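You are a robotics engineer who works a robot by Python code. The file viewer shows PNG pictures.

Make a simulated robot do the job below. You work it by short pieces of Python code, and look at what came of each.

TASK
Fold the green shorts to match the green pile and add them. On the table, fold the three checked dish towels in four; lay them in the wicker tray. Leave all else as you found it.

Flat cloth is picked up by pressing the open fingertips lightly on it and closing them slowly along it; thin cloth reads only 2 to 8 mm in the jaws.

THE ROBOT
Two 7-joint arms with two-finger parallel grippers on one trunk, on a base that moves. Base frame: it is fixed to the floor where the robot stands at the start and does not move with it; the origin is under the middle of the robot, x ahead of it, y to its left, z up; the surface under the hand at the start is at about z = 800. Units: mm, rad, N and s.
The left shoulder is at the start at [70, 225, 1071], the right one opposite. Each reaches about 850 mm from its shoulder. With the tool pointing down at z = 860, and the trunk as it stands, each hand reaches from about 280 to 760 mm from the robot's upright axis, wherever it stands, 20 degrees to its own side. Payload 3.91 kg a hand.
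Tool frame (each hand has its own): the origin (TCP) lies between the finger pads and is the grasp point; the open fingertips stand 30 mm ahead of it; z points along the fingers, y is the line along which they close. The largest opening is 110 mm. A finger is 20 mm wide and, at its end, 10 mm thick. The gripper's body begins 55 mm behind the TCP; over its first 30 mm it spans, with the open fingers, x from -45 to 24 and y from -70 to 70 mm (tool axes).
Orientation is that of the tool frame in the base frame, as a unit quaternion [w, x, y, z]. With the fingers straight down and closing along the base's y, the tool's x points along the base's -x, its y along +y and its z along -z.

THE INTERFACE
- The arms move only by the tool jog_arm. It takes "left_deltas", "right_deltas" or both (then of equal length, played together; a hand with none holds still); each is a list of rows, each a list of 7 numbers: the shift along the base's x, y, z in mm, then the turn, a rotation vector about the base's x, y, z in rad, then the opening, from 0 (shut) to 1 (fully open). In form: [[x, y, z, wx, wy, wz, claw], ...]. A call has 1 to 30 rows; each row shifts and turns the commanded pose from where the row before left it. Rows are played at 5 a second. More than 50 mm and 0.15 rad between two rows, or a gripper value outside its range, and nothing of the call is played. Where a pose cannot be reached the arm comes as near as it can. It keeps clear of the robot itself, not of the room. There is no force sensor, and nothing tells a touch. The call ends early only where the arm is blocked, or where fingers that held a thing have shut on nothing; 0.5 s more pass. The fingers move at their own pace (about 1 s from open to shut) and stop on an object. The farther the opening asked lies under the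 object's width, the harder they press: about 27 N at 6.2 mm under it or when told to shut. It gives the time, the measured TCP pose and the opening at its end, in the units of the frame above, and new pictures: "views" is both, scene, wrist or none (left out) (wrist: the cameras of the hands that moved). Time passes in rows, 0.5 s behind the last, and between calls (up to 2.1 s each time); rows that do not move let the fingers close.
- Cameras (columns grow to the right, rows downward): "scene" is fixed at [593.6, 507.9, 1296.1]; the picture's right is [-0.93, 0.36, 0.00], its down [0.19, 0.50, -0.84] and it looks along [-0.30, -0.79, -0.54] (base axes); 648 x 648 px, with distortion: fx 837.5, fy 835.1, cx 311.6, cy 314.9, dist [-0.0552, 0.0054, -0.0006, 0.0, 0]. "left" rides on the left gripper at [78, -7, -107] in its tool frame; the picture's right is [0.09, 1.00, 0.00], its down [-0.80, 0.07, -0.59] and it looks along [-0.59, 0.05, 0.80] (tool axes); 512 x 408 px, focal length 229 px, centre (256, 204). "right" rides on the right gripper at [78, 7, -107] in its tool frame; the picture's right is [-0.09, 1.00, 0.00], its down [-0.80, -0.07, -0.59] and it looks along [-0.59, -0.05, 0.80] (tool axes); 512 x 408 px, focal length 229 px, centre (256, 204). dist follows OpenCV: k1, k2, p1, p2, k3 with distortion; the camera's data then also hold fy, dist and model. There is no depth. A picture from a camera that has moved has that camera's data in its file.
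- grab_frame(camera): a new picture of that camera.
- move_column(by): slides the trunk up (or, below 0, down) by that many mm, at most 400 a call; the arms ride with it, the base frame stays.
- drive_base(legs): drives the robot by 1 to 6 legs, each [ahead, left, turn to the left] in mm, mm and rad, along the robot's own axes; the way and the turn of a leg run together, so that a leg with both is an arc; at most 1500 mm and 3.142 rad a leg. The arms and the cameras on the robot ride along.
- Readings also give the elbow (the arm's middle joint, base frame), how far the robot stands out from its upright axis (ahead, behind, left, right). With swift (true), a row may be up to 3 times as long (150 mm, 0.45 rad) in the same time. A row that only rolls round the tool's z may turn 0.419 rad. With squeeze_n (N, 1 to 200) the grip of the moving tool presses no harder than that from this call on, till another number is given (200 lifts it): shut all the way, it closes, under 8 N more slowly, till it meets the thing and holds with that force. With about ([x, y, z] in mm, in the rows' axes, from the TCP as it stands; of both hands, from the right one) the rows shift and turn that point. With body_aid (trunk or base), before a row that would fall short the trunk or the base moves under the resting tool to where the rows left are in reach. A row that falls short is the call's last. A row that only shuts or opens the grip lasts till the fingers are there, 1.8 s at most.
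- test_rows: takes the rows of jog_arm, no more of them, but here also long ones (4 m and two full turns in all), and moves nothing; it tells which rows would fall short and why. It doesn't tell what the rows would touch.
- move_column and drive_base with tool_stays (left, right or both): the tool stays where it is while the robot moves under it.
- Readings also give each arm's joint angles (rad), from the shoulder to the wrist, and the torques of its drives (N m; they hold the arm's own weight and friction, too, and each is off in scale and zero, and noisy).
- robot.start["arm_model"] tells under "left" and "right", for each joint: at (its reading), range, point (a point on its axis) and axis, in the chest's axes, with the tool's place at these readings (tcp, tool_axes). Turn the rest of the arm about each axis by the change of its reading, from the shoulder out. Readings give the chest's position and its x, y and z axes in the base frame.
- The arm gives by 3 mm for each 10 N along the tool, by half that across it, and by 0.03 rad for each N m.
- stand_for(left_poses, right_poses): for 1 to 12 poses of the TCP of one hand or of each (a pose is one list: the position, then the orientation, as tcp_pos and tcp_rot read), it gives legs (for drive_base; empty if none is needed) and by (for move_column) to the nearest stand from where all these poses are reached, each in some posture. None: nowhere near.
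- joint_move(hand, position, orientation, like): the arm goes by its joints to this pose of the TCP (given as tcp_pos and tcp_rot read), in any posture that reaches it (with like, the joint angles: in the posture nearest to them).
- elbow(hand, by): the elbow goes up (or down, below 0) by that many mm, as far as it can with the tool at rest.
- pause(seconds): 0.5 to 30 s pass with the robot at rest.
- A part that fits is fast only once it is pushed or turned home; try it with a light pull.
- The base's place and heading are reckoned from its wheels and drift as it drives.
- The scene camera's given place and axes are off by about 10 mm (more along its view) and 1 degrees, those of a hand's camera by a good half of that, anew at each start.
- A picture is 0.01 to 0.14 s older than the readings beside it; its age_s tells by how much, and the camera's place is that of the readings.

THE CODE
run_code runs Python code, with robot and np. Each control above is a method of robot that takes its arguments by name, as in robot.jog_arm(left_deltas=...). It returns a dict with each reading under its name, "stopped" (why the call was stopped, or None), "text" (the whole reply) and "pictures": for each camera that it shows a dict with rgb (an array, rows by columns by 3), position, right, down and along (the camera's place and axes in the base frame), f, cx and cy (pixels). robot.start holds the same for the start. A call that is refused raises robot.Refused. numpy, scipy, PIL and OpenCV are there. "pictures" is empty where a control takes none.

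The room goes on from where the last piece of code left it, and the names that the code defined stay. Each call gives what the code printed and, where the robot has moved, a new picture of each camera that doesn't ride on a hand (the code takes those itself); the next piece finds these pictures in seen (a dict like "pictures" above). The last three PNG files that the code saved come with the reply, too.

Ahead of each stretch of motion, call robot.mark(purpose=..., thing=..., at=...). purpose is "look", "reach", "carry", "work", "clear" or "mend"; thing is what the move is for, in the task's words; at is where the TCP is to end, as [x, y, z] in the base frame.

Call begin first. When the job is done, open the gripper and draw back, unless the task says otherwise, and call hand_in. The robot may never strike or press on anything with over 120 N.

Request:
begin()

```text
The code runs in /workdir/runs/start0.
time_s: 0.0
left_tcp_pos: [453.3, 208.2, 981.9]
left_tcp_rot: [0.0, 0.0, 1.0, 0.0]
left_grip_width: 110.0
left_joint angles: [2.443, 0.705, -2.124, 1.862, -1.461, 0.62, 2.58]
left_joint torques: [13.5, -2.42, 6.15, -4.73, -0.02, -0.07, 0.11]
left_elbow: [232.0, 407.0, 1248.0]
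right_tcp_pos: [396.6, -197.8, 1028.6]
right_tcp_rot: [-0.001, 0.0, 1.0, -0.001]
right_grip_width: 110.0
right_joint angles: [2.69, 0.714, -2.162, 2.023, -1.463, 0.799, 2.67]
right_joint torques: [14.65, -2.86, 3.48, -6.46, -0.02, -0.06, 0.0]
right_elbow: [184.0, -409.0, 1280.0]
trunk travel left (down, up): [-566.0, 374.0]
robot x, y, heading: [1.1, 1.7, 0.0]
stands out: [500.0, 260.0, 480.0, 490.0]
chest position: [3.8, 0.0, 1070.6]
chest axes: [[1.0, 0.0, -0.0035], [0.0, 1.0, 0.0], [0.0035, 0.0, 1.0]]
at 0 s; pictures: scene
```

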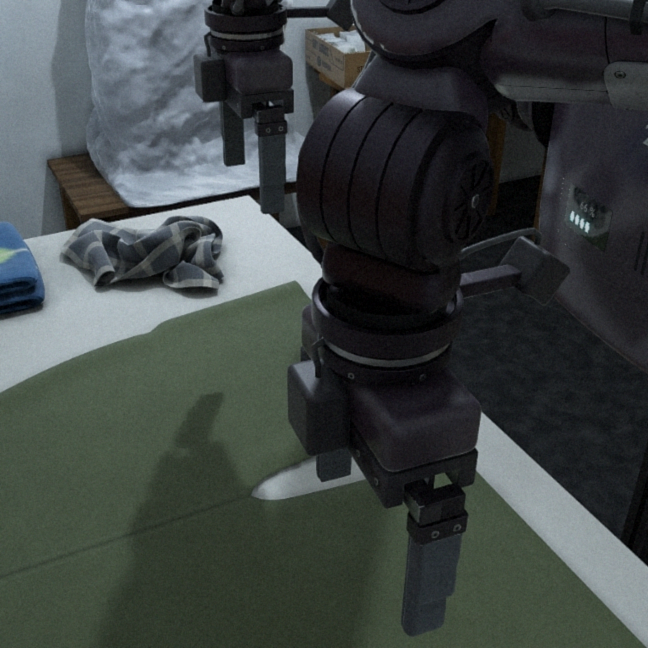

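```python
from PIL import Image
import json
print({k:(v if k not in ('pictures','text','arm_model') else '...') for k,v in robot.start.items()})
print(robot.start['arm_model'])
P={}
for c in ['scene','left','right']:
    r=robot.grab_frame(camera=c)
    p=r['pictures'][c]; P[c]=p
    print(c,{k:v for k,v in p.items() if k!='rgb'})
    Image.fromarray(p['rgb']).resize((p['rgb'].shape[1]*2,p['rgb'].shape[0]*2),Image.LANCZOS).save(f'{c}0.png')
```

```text
{'stopped': None, 'text': '...', 'time_s': 0.0, 'left_tcp_pos': [453.3, 208.2, 981.9], 'left_tcp_rot': [0.0, 0.0, 1.0, 0.0], 'left_grip_width': 110.0, 'left_joint angles': [2.443, 0.705, -2.124, 1.862, -1.461, 0.62, 2.58], 'left_joint torques': [13.5, -2.42, 6.15, -4.73, -0.02, -0.07, 0.11], 'left_elbow': [232.0, 407.0, 1248.0], 'right_tcp_pos': [396.6, -197.8, 1028.6], 'right_tcp_rot': [-0.001, 0.0, 1.0, -0.001], 'right_grip_width': 110.0, 'right_joint angles': [2.69, 0.714, -2.162, 2.023, -1.463, 0.799, 2.67], 'right_joint torques': [14.65, -2.86, 3.48, -6.46, -0.02, -0.06, 0.0], 'right_elbow': [184.0, -409.0, 1280.0], 'trunk travel left (down, up)': [-566.0, 374.0], 'robot x, y, heading': [1.1, 1.7, 0.0], 'stands out': [500.0, 260.0, 480.0, 490.0], 'chest position': [3.8, 0.0, 1070.6], 'chest axes': [[1.0, 0.0, -0.0035], [0.0, 1.0, 0.0], [0.0035, 0.0, 1.0]], 'pictures': '...', 'arm_model': '...'}
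{'left': {'at': [2.44381, 0.70529, -2.12319, 1.86314, -1.46154, 0.61977, 2.58047], 'range': [[-1.15192, 2.96706], [-0.40143, 2.56563], [-2.56563, 2.56563], [0.03491, 2.51327], [-1.46608, 1.46608], [-2.00713, 2.00713], [-3.00197, 3.00197]], 'point': [[66.2, 155.0, 0.4], [66.2, 225.0, 0.4], [110.1, 283.3, 53.1], [227.5, 406.5, 177.7], [407.6, 185.1, 165.5], [444.9, 208.2, 104.7], [445.3, 208.2, 49.7]], 'axis': [[0.0, -1.0, 0.0], [-0.7685, 0.0, 0.6399], [-0.4872, -0.6483, -0.5851], [0.4365, 0.3995, -0.8061], [-0.6845, -0.434, -0.5858], [-0.5328, 0.8462, -0.0043], [-0.0075, 0.0004, 1.0]], 'slides': [False, False, False, False, False, False, False], 'tcp': [446.3, 208.2, -85.3], 'tool_axes': [[-1.0, -0.0008, -0.0075], [-0.0008, 1.0, -0.0004], [0.0075, -0.0004, -1.0]]}, 'right': {'at': [2.68938, 0.71436, -2.16176, 2.02301, -1.46311, 0.79901, 2.66966], 'range': [[-1.15192, 2.96706], [-0.40143, 2.56563], [-2.56563, 2.56563], [0.03491, 2.51327], [-1.46608, 1.46608], [-2.00713, 2.00713], [-3.00197, 3.00197]], 'point': [[66.2, -155.0, 0.4], [66.2, -225.0, 0.4], [95.7, -284.0, 61.7], [179.3, -409.0, 209.6], [340.0, -172.9, 203.0], [388.2, -197.5, 151.0], [388.5, -197.6, 96.0]], 'axis': [[0.0, -1.0, 0.0], [0.901, 0.0, -0.4338], [0.3277, -0.6552, 0.6807], [-0.5898, 0.4209, 0.6891], [0.6173, -0.3152, 0.7209], [0.4542, 0.8909, 0.0006], [0.0057, -0.0022, -1.0]], 'slides': [False, False, False, False, False, False, False], 'tcp': [389.3, -197.9, -39.0], 'tool_axes': [[-1.0, -0.0004, -0.0057], [-0.0004, 1.0, -0.0022], [0.0057, -0.0022, -1.0]]}}
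scene {'position': array([ 593.6,  507.9, 1296.1]), 'right': array([-0.9343,  0.3565,  0.    ]), 'down': array([ 0.1908,  0.5   , -0.8447]), 'along': array([-0.3012, -0.7892, -0.5352]), 'f': 837.5, 'cx': 311.6, 'cy': 314.9, 'fy': 835.1, 'dist': array([-0.0552,  0.0054, -0.0006,  0.    ,  0.    ]), 'model': 'radial', 'age_s': 0.095}
left {'position': array([ 376. ,  202.1, 1089.1]), 'right': array([-8.880e-02,  9.961e-01, -3.000e-04]), 'down': array([0.8006, 0.0714, 0.5949]), 'along': array([ 0.5926,  0.0525, -0.8038]), 'f': 228.6, 'cx': 256.0, 'cy': 204.0, 'age_s': 0.019}
right {'position': array([ 319.7, -189.5, 1136.2]), 'right': array([ 0.0877,  0.9962, -0.0024]), 'down': array([ 0.8017, -0.0691,  0.5936]), 'along': array([ 0.5912, -0.0539, -0.8047]), 'f': 228.6, 'cx': 256.0, 'cy': 204.0, 'age_s': 0.054}
at 0 s; pictures: scene0.png, left0.png, right0.png
```

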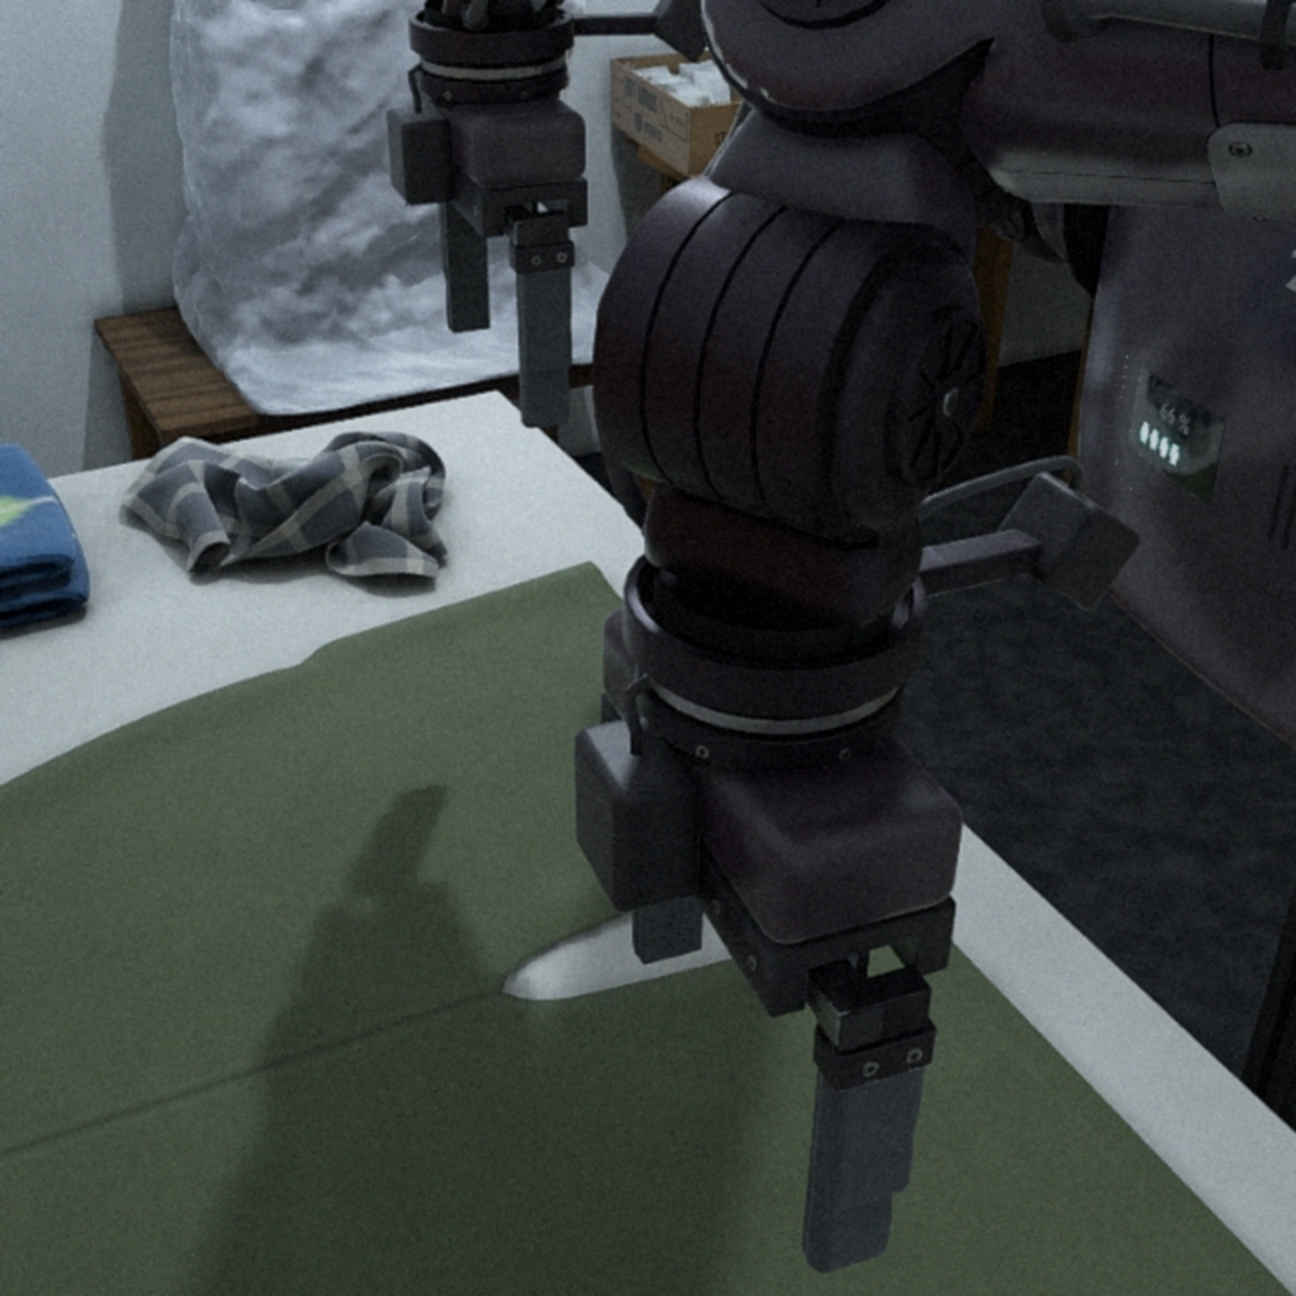

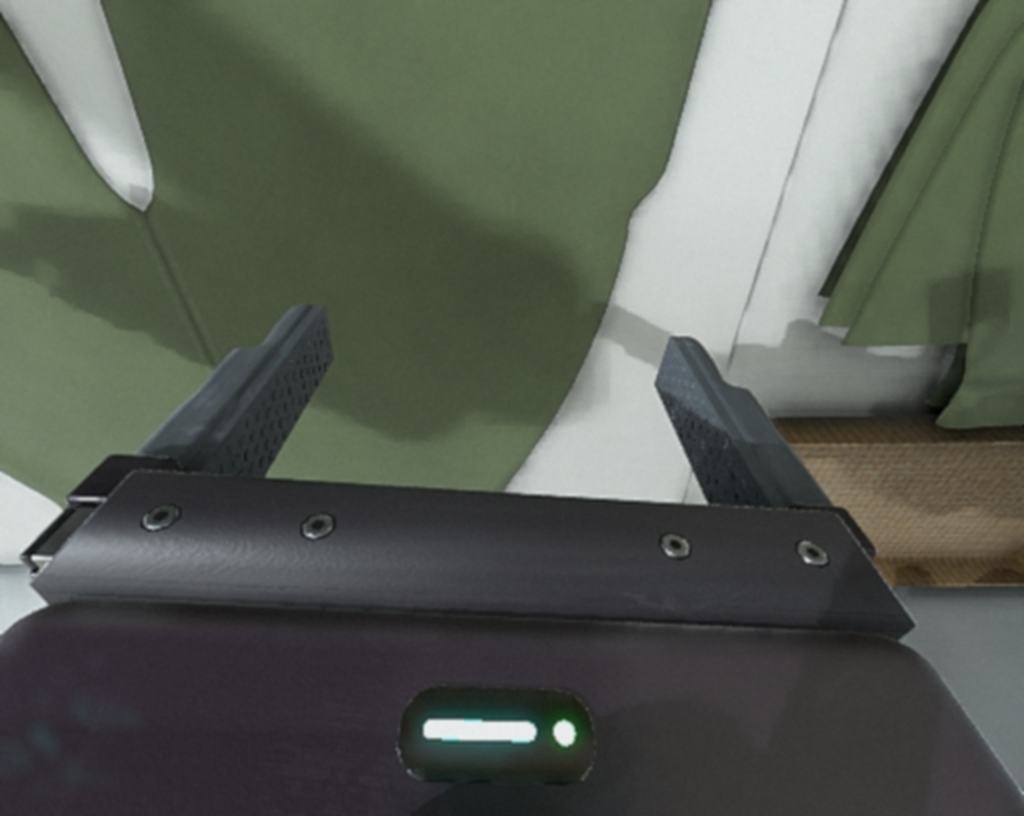

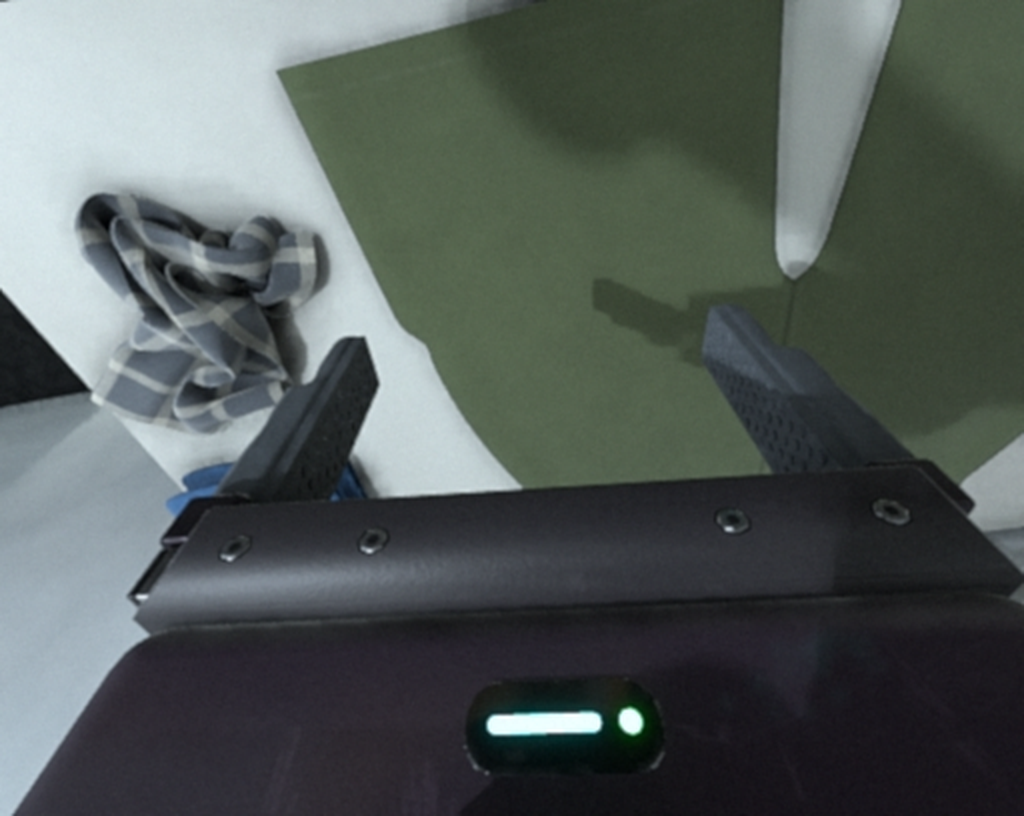

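```python
import cv2
from scipy.spatial.transform import Rotation as Rot
from PIL import ImageDraw
def proj(p,X):
    X=np.asarray(X,float); d=X-p['position']
    z=d@p['along']; x=(d@p['right'])/z; y=(d@p['down'])/z
    if 'dist' in p and p.get('dist') is not None:
        k1,k2,p1,p2,k3=p['dist']; r2=x*x+y*y
        s=1+k1*r2+k2*r2*r2+k3*r2**3
        x,y=x*s+2*p1*x*y+p2*(r2+2*x*x), y*s+p1*(r2+2*y*y)+2*p2*x*y
    return np.stack([p['cx']+p['f']*x,p['cy']+p.get('fy',p['f'])*y],-1),z
def ray(p,u,v):
    x=(u-p['cx'])/p['f']; y=(v-p['cy'])/p.get('fy',p['f'])
    if 'dist' in p and p.get('dist') is not None:
        q=cv2.undistortPoints(np.array([[[x,y]]],float),np.eye(3),np.array(p['dist'],float))[0,0]; x,y=q
    d=p['along']+x*p['right']+y*p['down']; return d/np.linalg.norm(d)
def bp(p,u,v,z=800):
    d=ray(p,u,v); t=(z-p['position'][2])/d[2]; return p['position']+t*d
def ortho(p,xr=(150,1050),yr=(-800,1000),z=800,s=0.7):
    # picture: up = +x, left = +y
    W=int((yr[1]-yr[0])*s);H=int((xr[1]-xr[0])*s)
    yy=yr[1]-(np.arange(W)+.5)/s; xx=xr[1]-(np.arange(H)+.5)/s
    Y,X=np.meshgrid(yy,xx); G=np.stack([X,Y,np.full_like(X,z)],-1)
    uv,zz=proj(p,G)
    if 'dist' in p:
        d=G-p['position']; bad=(np.hypot(d@p['right'],d@p['down'])>0.8*zz)
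    else: bad=np.zeros_like(zz,bool)
    uv[(zz<=0)|bad]=-10
    return cv2.remap(p['rgb'],uv[...,0].astype('f4'),uv[...,1].astype('f4'),cv2.INTER_CUBIC)
def grid(im,xr=(150,1050),yr=(-800,1000),s=0.7,step=100):
    I=Image.fromarray(im); D=ImageDraw.Draw(I,'RGBA')
    for x in np.arange(np.ceil(xr[0]/step)*step,xr[1],step):
        v=(xr[1]-x)*s; D.line([(0,v),(I.width,v)],fill=(255,0,0,70)); D.text((2,v-11),str(int(x)),fill=(255,40,40,255))
    for y in np.arange(np.ceil(yr[0]/step)*step,yr[1],step):
        u=(yr[1]-y)*s; D.line([(u,0),(u,I.height)],fill=(255,0,0,70)); D.text((u+2,2),str(int(y)),fill=(255,40,40,255))
    return I
def omap(p,name,xr=(150,1050),yr=(-800,1000),z=800,s=0.7,step=100):
    I=grid(ortho(p,xr,yr,z,s),xr,yr,s,step)
    if name: I.save(name)
    return I
for c in P: omap(P[c],f'o_{c}.png')
```

```text
at 0 s; pictures: o_scene.png, o_left.png, o_right.png
```

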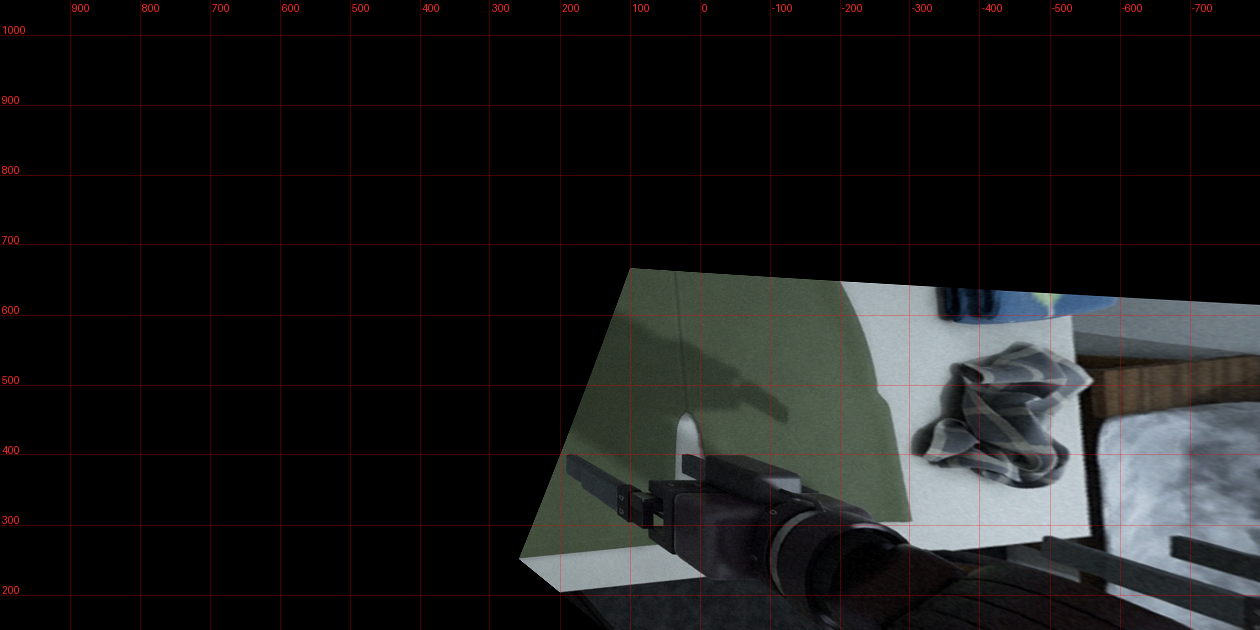

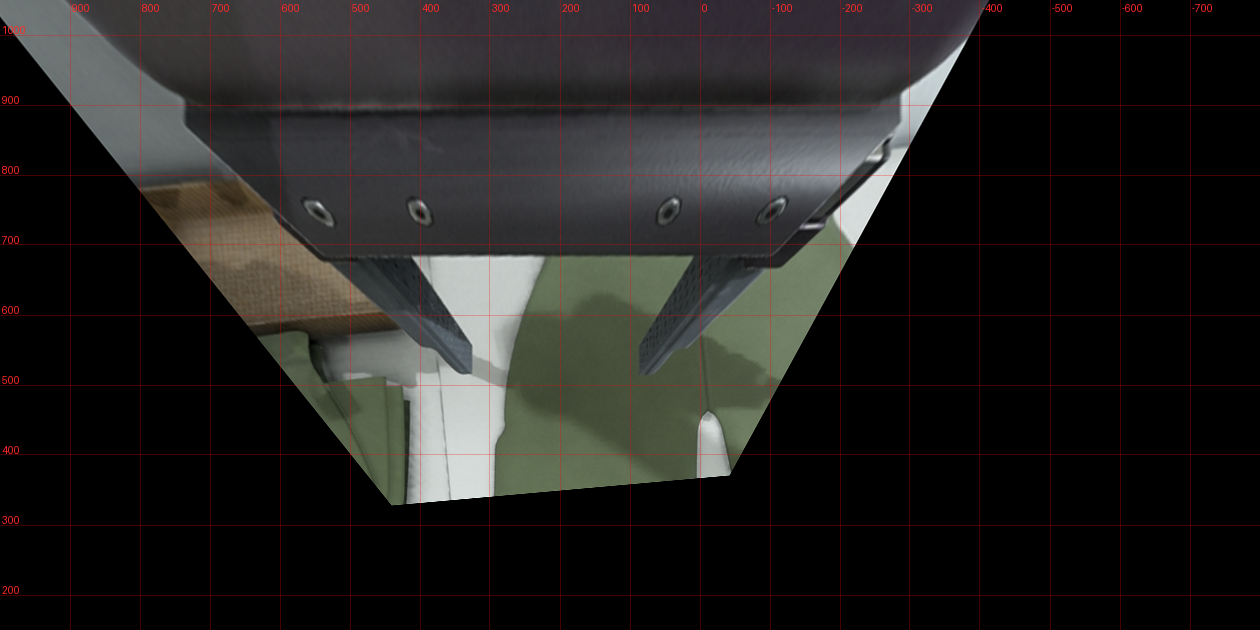

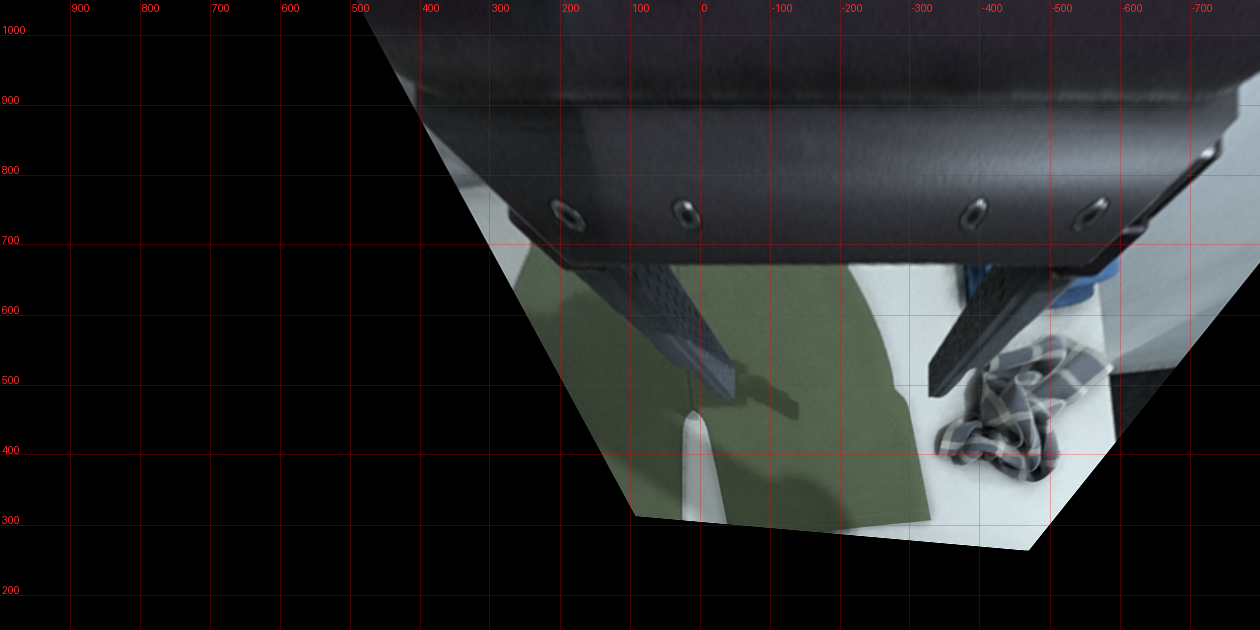

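```python
r=robot.test_rows(left_deltas=[[-90,200,240,0,0,0,1]],right_deltas=[[-30,-20,190,0,0,0,1]])
print(r['text'])
print(r.keys())
```

```text
left hand would fall short: row 1 (row 1: joint 1, 3, 5 at its end (1 is at the shoulder); short by 203.0 mm and 0.0 rad; another posture of the arm reaches the last pose; with body_aid the robot looks for a place from which the rows are in reach)
right hand would fall short: row 1 (row 1: joint 1, 5 at its end (1 is at the shoulder); short by 119.0 mm and 0.0 rad; the last pose is in reach with the trunk moved by 150.0 mm; with body_aid the robot looks for a place from which the rows are in reach)
dict_keys(['stopped', 'text', 'left hand would fall short', 'right hand would fall short', 'pictures'])
at 0 s; pictures: scene
```

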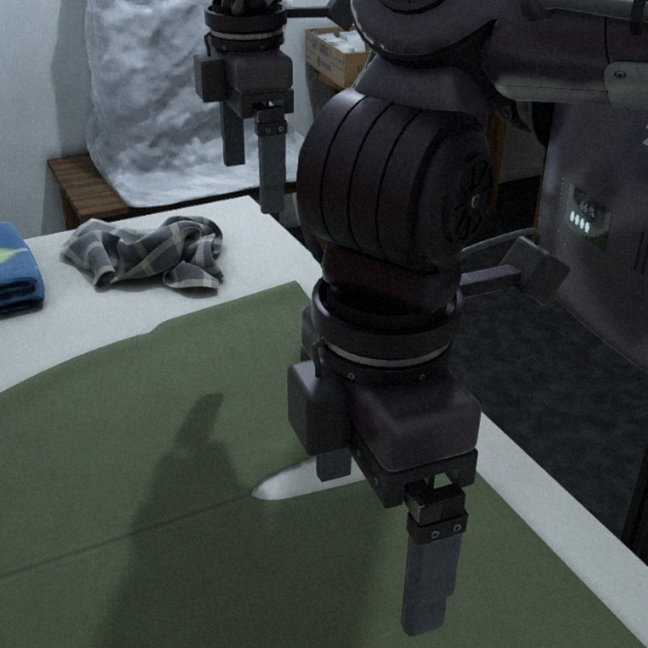

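```python
AM=robot.start['arm_model']
S={k:v for k,v in robot.start.items() if k not in('pictures','arm_model')}
def fk(side,q,chest=None,axes=None):
    m=AM[side]; R=np.eye(3); t=np.zeros(3); pts=[]
    for i in range(7):
        p=np.array(m['point'][i]); a=np.array(m['axis'][i]); a=a/np.linalg.norm(a)
        pts.append(R@p+t)
        Ri=Rot.from_rotvec(a*(q[i]-m['at'][i])).as_matrix()
        t=t+R@(p-Ri@p); R=R@Ri
    tcp=R@np.array(m['tcp'])+t; T=R@np.array(m['tool_axes']).T
    c=np.array(S['chest position'] if chest is None else chest); A=np.array(S['chest axes'] if axes is None else axes).T
    return A@tcp+c, A@T, np.array(pts)@A.T+c
for s in ['left','right']:
    a,b,c=fk(s,S[s+'_joint angles']); print(a,b.round(3),c.round(0),np.linalg.norm(np.diff(c,axis=0),axis=1))
for d in [[-50,200,0],[0,250,0],[0,250,40],[-60,250,30]]:
    print(d,robot.test_rows(left_deltas=[d+[0,0,0,1]])['text'])
print(robot.test_rows(left_deltas=[[-50,200,0,0,0,0.6,1]])['text'])
```

```text
[450.02179181 208.30476952 983.41779383] [[-1.    -0.001  0.003]
 [-0.001  1.    -0.001]
 [-0.003 -0.001 -1.   ]] [[  70.  155. 1071.]
 [  70.  225. 1071.]
 [ 114.  283. 1123.]
 [ 232.  406. 1247.]
 [ 412.  185. 1234.]
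 [ 449.  208. 1173.]
 [ 450.  208. 1118.]] [ 70.          90.01915162 210.918276   285.66275633  74.97734536
  55.00179141]
[ 392.99695681 -197.89873882 1030.37809812] [[-1.    -0.     0.003]
 [-0.     1.    -0.003]
 [-0.003 -0.003 -1.   ]] [[  70. -155. 1071.]
 [  70. -225. 1071.]
 [ 100. -284. 1132.]
 [ 184. -409. 1280.]
 [ 344. -173. 1273.]
 [ 392. -197. 1220.]
 [ 393. -198. 1165.]] [ 70.          90.04996795 210.92350214 285.67740007  75.04972735
  55.00124596]
[-50, 200, 0] left hand would fall short: row 1 (row 1: joint 3, 5 at its end (1 is at the shoulder); short by 77.0 mm and 0.0 rad; another posture of the arm reaches the last pose; with body_aid the robot looks for a place from which the rows are in reach)
[0, 250, 0] left hand would fall short: row 1 (row 1: joint 3, 5 at its end (1 is at the shoulder); short by 101.0 mm and 0.0 rad; another posture of the arm reaches the last pose; with body_aid the robot looks for a place from which the rows are in reach)
[0, 250, 40] left hand would fall short: row 1 (row 1: joint 3, 5 at its end (1 is at the shoulder); short by 117.0 mm and 0.0 rad; another posture of the arm reaches the last pose; with body_aid the robot looks for a place from which the rows are in reach)
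[-60, 250, 30] left hand would fall short: row 1 (row 1: joint 3, 5 at its end (1 is at the shoulder); short by 135.0 mm and 0.0 rad; another posture of the arm reaches the last pose; with body_aid the robot looks for a place from which the rows are in reach)
left hand would fall short: row 1 (row 1: joint 3, 5 at its end (1 is at the shoulder); short by 77.0 mm and 0.227 rad; another posture of the arm reaches the last pose; with body_aid the robot looks for a place from which the rows are in reach)
at 0 s; pictures: scene
```

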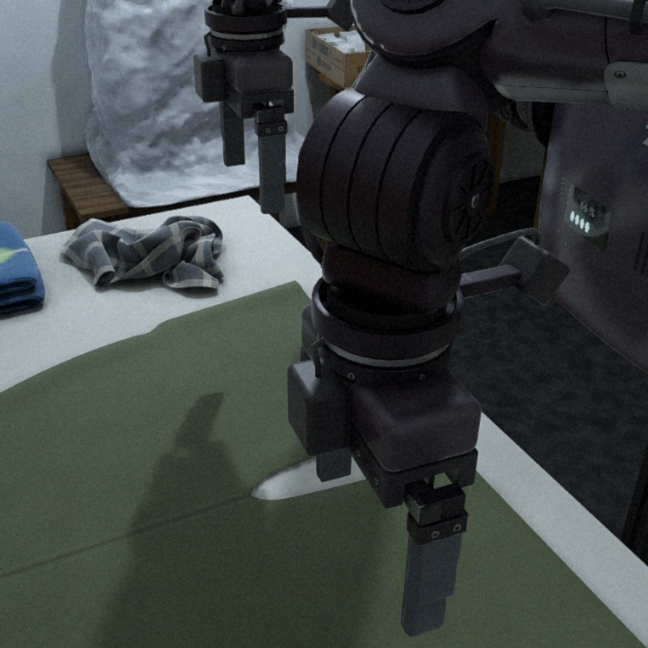

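```python
def upd(r):
    for k,v in r.items():
        if k not in('pictures','text'): S[k]=v
    return r
def show(r=None):
    for s in['left','right']:
        print(s,S[s+'_tcp_pos'],S[s+'_tcp_rot'],'w',S[s+'_grip_width'],'q',S[s+'_joint angles'])
    print('base',S['robot x, y, heading'],'chest',S['chest position'],'t',S['time_s'],'stopped',S['stopped'])
HIST=[]
def snap(cams=('left','right'),save=True,k=2):
    for c in cams:
        p=robot.grab_frame(camera=c)['pictures'][c]; P[c]=p; HIST.append((S['time_s'],c,p))
        if save: Image.fromarray(p['rgb'] if c=='scene' else p['rgb'][::-1,::-1]).resize((int(p['rgb'].shape[1]*k),int(p['rgb'].shape[0]*k)),Image.LANCZOS).save(f'{c}.png')
P0=dict(P)
robot.mark(purpose='look',thing='the table with the pile, the towels and the tray',at=[453,208,1232])
upd(robot.move_column(by=250)); show(); snap()
```

```text
left [453.5, 207.9, 1231.2] [-0.001, -0.001, 1.0, 0.0] w 110.0 q [2.44, 0.707, -2.119, 1.866, -1.463, 0.618, 2.583]
right [397.2, -197.8, 1278.0] [-0.002, 0.0, 1.0, -0.001] w 110.0 q [2.69, 0.714, -2.164, 2.026, -1.461, 0.799, 2.672]
base [1.1, 1.7, 0.0] chest [4.9, -0.1, 1320.7] t 3.6 stopped None
at 4 s; pictures: scene, left.png, right.png
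```

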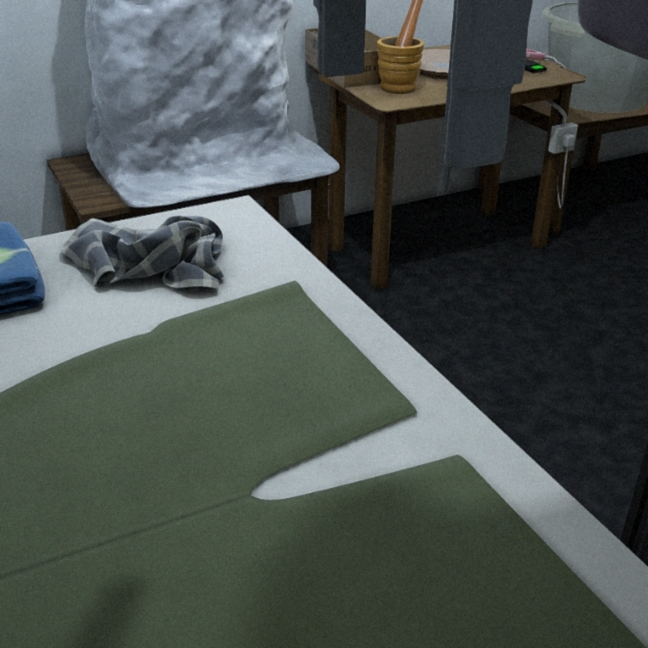

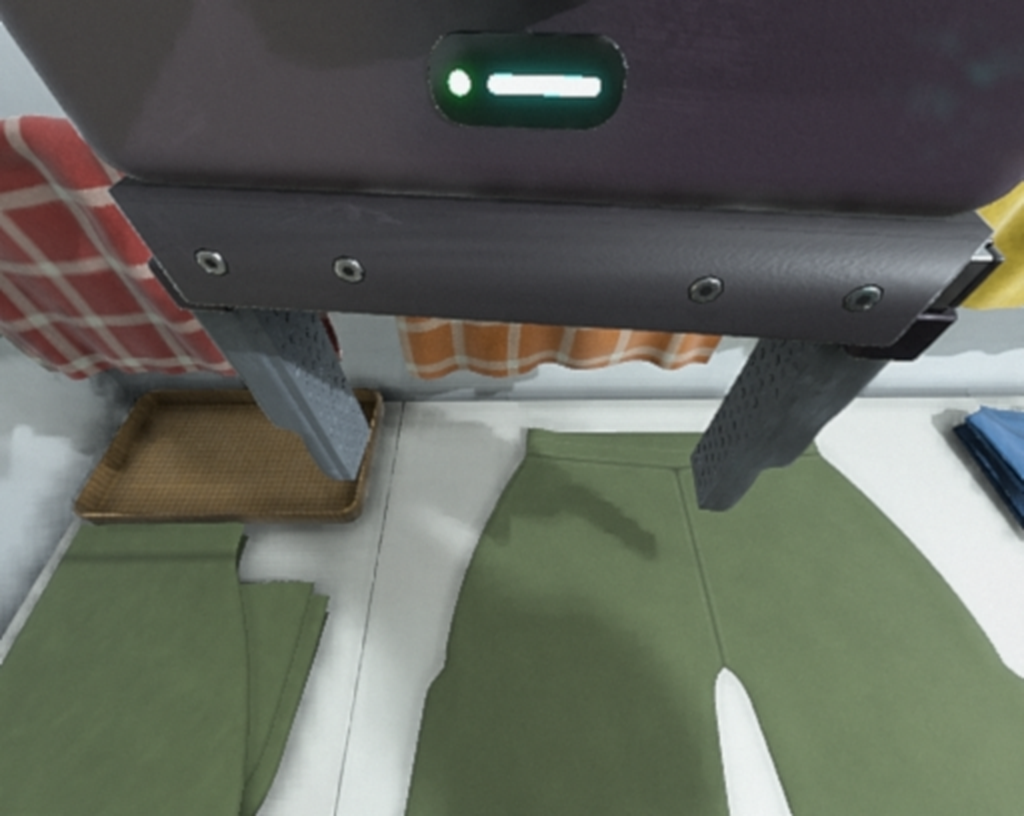

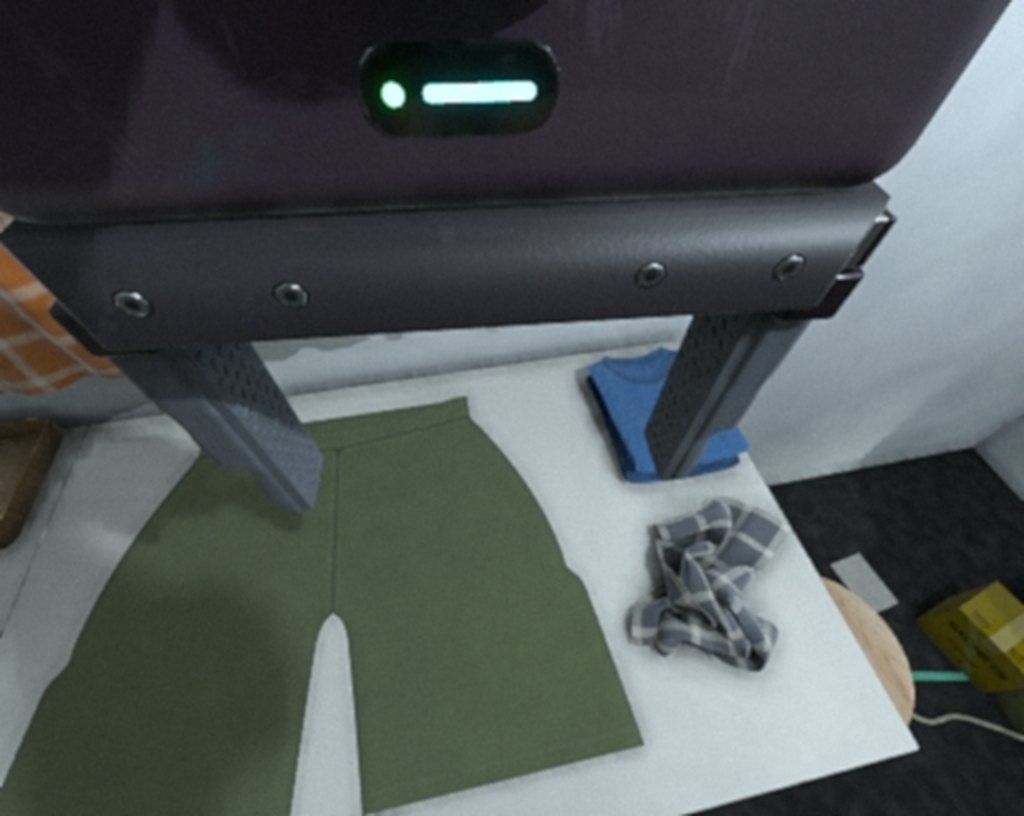

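```python
snap(('scene',),save=False)
P1=dict(P)
omap(P['left'],'o_left.png',z=805); omap(P['right'],'o_right.png',z=805); omap(P['scene'],'o_scene.png',z=805)
def tri(obs):
    A=np.zeros((3,3));b=np.zeros(3)
    for p,u,v in obs:
        d=ray(p,u,v); M=np.eye(3)-np.outer(d,d); A+=M; b+=M@p['position']
    X=np.linalg.solve(A,b)
    return X,[ (proj(p,X)[0]-[u,v]).round(1) for p,u,v in obs]
def F(u,v,k=2): # flipped, enlarged -> raw
    return (511.5-(u/k), 407.5-(v/k))
def N(u,v,k=2): return (u/k-.5,v/k-.5)
print('crotch',tri([(P0['left'],*N(144,210)),(P0['right'],*N(794,279)),(P1['left'],*F(724,668)),(P1['right'],*F(333,614))]))
print('hem R',tri([(P0['right'],*N(277,71)),(P1['right'],*F(643,744))]))
print('notchR',tri([(P0['right'],*N(428,348)),(P1['right'],*F(567,566))]))
print('notchL',tri([(P0['left'],*N(630,218)),(P1['left'],*F(445,665))]))
```

```text
crotch (array([4.56423930e+02, 2.29102698e-01, 8.19139018e+02]), [array([-2.8, -0. ]), array([1.1, 0.6]), array([2.1, 0.4]), array([-1.2, -0.5])])
hem R (array([ 307.79780256, -322.40059937,  816.90092891]), [array([0. , 0.1]), array([-0. , -0.1])])
notchR (array([ 490.71310975, -274.54860009,  812.58797865]), [array([-0.6, -0.2]), array([0.4, 0.1])])
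notchL (array([433.18176359, 270.64873767, 831.04835499]), [array([ 0.6, -0.5]), array([-0.3,  0.3])])
at 4 s; pictures: o_left.png, o_right.png, o_scene.png
```

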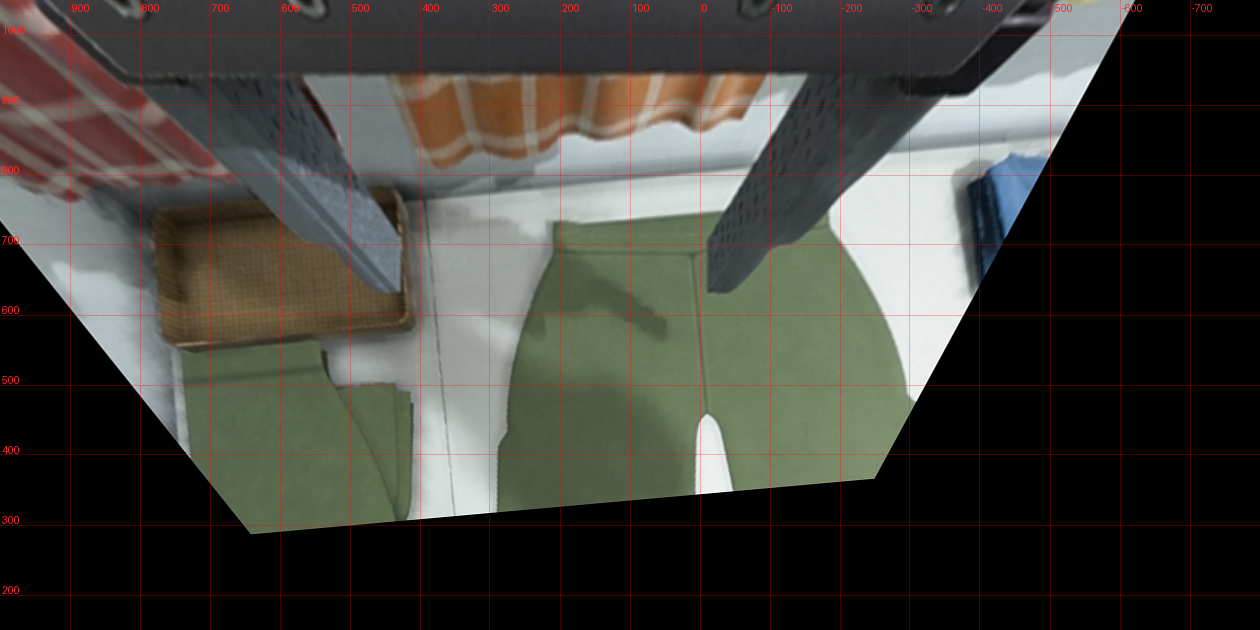

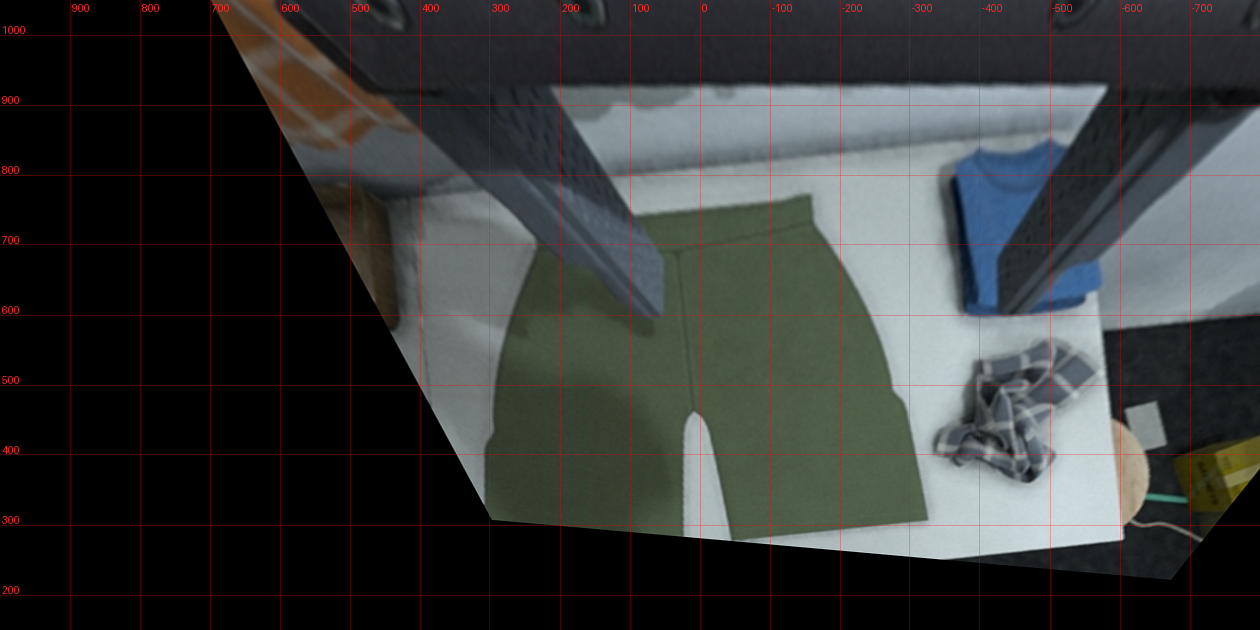

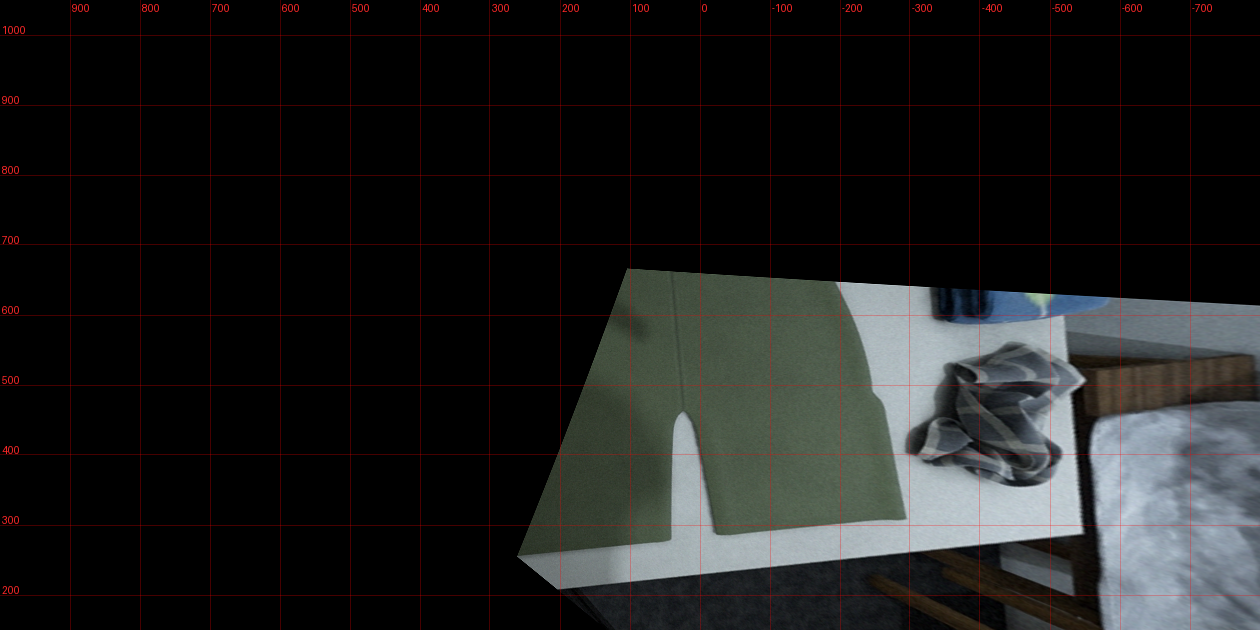

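```python
from scipy.optimize import least_squares
a=P['left']['rgb'][::-1,::-1]
Image.fromarray(a[180:408,0:220]).resize((1100,1140),Image.BICUBIC).save('z.png')
a=P0['left']['rgb'][::-1,::-1]
Image.fromarray(a[100:408,0:200]).resize((800,1232),Image.BICUBIC).save('z2.png')
RD=np.array([[-1,0,0],[0,1,0],[0,0,-1.]])
def Rz(a): return Rot.from_rotvec([0,0,a]).as_matrix()
def Ry(a): return Rot.from_rotvec([0,a,0]).as_matrix()
def Rx(a): return Rot.from_rotvec([a,0,0]).as_matrix()
def ik(side,pos,R,q0,chest=None,w=0.02):
    rg=np.array(AM[side]['range']); q0=np.clip(q0,rg[:,0]+1e-3,rg[:,1]-1e-3)
    def f(q):
        a,b,_=fk(side,q,chest)
        return np.r_[(a-pos)/100,Rot.from_matrix(b@R.T).as_rotvec()*2,w*(q-q0)]
    r=least_squares(f,q0,bounds=(rg[:,0],rg[:,1]),max_nfev=60)
    a,b,pts=fk(side,r.x,chest)
    return r.x,np.linalg.norm(a-pos),np.linalg.norm(Rot.from_matrix(b@R.T).as_rotvec()),pts
rng=np.random.default_rng(0)
rg=np.array(AM['left']['range'])
for ch in [1071,1200,1320]:
  print('chest',ch)
  out=[]
  for i in range(25):
    q,e,er,pts=ik('left',np.array([450,208,850]),RD,rng.uniform(rg[:,0],rg[:,1]),chest=[4,0,ch])
    if e<2 and er<.02: out.append((q,pts[3]))
  for q,el in sorted(out,key=lambda t:t[1][2]): print(q.round(2),el.round(0))
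```

```text
chest 1071
[ 1.91  0.84 -1.86  1.91 -1.47  0.2   2.63] [ 275.  435. 1138.]
[ 1.91  0.84 -1.86  1.91 -1.47  0.2   2.63] [ 275.  435. 1138.]
[-0.77  2.53  0.67  1.99 -0.99  0.44  2.78] [ 256.  388. 1242.]
[-0.73  2.57  0.61  1.99 -0.92  0.46  2.8 ] [ 254.  379. 1253.]
[ 2.44  0.55 -2.57  2.   -0.88  0.47  2.81] [ 252.  373. 1259.]
[ 2.44  0.55 -2.57  2.   -0.88  0.47  2.81] [ 252.  373. 1259.]
chest 1200
[ 0.09  0.01 -0.06  1.93  0.04 -2.01  0.02] [116. 227. 903.]
[ 1.31  0.84 -1.52  1.77 -1.47 -0.2   2.49] [ 279.  434. 1146.]
[ 1.31  0.84 -1.52  1.77 -1.47 -0.2   2.49] [ 279.  434. 1146.]
[ 1.32  0.84 -1.52  1.77 -1.47 -0.2   2.49] [ 279.  434. 1146.]
[ 1.32  0.84 -1.52  1.77 -1.47 -0.19  2.49] [ 279.  434. 1147.]
[ 1.32  0.84 -1.52  1.77 -1.47 -0.19  2.49] [ 279.  434. 1147.]
[ 1.52  0.83 -1.79  1.8  -1.33 -0.09  2.54] [ 288.  432. 1184.]
[ 1.53  0.82 -1.81  1.8  -1.32 -0.08  2.54] [ 288.  432. 1187.]
[ 1.6   0.81 -1.89  1.81 -1.27 -0.05  2.56] [ 291.  429. 1200.]
[ 1.9   0.69 -2.3   1.85 -1.    0.1   2.68] [ 303.  404. 1264.]
[ 1.91  0.67 -2.33  1.86 -0.98  0.11  2.69] [ 304.  401. 1269.]
[-1.15  2.53  0.7   1.87 -0.89  0.16  2.73] [ 307.  387. 1289.]
[-1.12  2.57  0.64  1.88 -0.83  0.18  2.76] [ 309.  378. 1299.]
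[-1.12  2.57  0.64  1.88 -0.83  0.18  2.76] [ 309.  378. 1299.]
chest 1320
[ 0.    0.   -0.05  1.68  0.03 -1.68  0.02] [  90.  225. 1020.]
[ 0.   -0.01 -0.03  1.68 -0.05 -1.68  0.08] [  90.  223. 1020.]
[ 0.01 -0.04  0.04  1.67 -0.32 -1.68  0.27] [  93.  215. 1021.]
[ 0.04  0.06 -0.2   1.65  0.56 -1.69 -0.36] [ 100.  239. 1021.]
[ 0.04 -0.07  0.13  1.64 -0.65 -1.7   0.51] [ 102.  206. 1022.]
[ 0.05  0.07 -0.23  1.64  0.66 -1.7  -0.43] [ 104.  241. 1022.]
[ 0.05 -0.08  0.14  1.64 -0.68 -1.7   0.54] [ 104.  205. 1022.]
[ 0.09  0.09 -0.3   1.6   0.92 -1.72 -0.62] [ 116.  247. 1024.]
[ 0.67  0.66 -0.94  1.47 -1.47 -0.66  2.12] [ 233.  397. 1135.]
[ 0.91  0.74 -1.31  1.51 -1.32 -0.46  2.22] [ 259.  412. 1180.]
[ 1.13  0.75 -1.64  1.55 -1.18 -0.31  2.32] [ 281.  414. 1220.]
[ 1.35  0.71 -1.96  1.58 -1.04 -0.17  2.43] [ 303.  406. 1259.]
[ 1.64  0.53 -2.43  1.63 -0.74  0.02  2.65] [ 336.  366. 1324.]
at 4 s; pictures: z.png, z2.png
```

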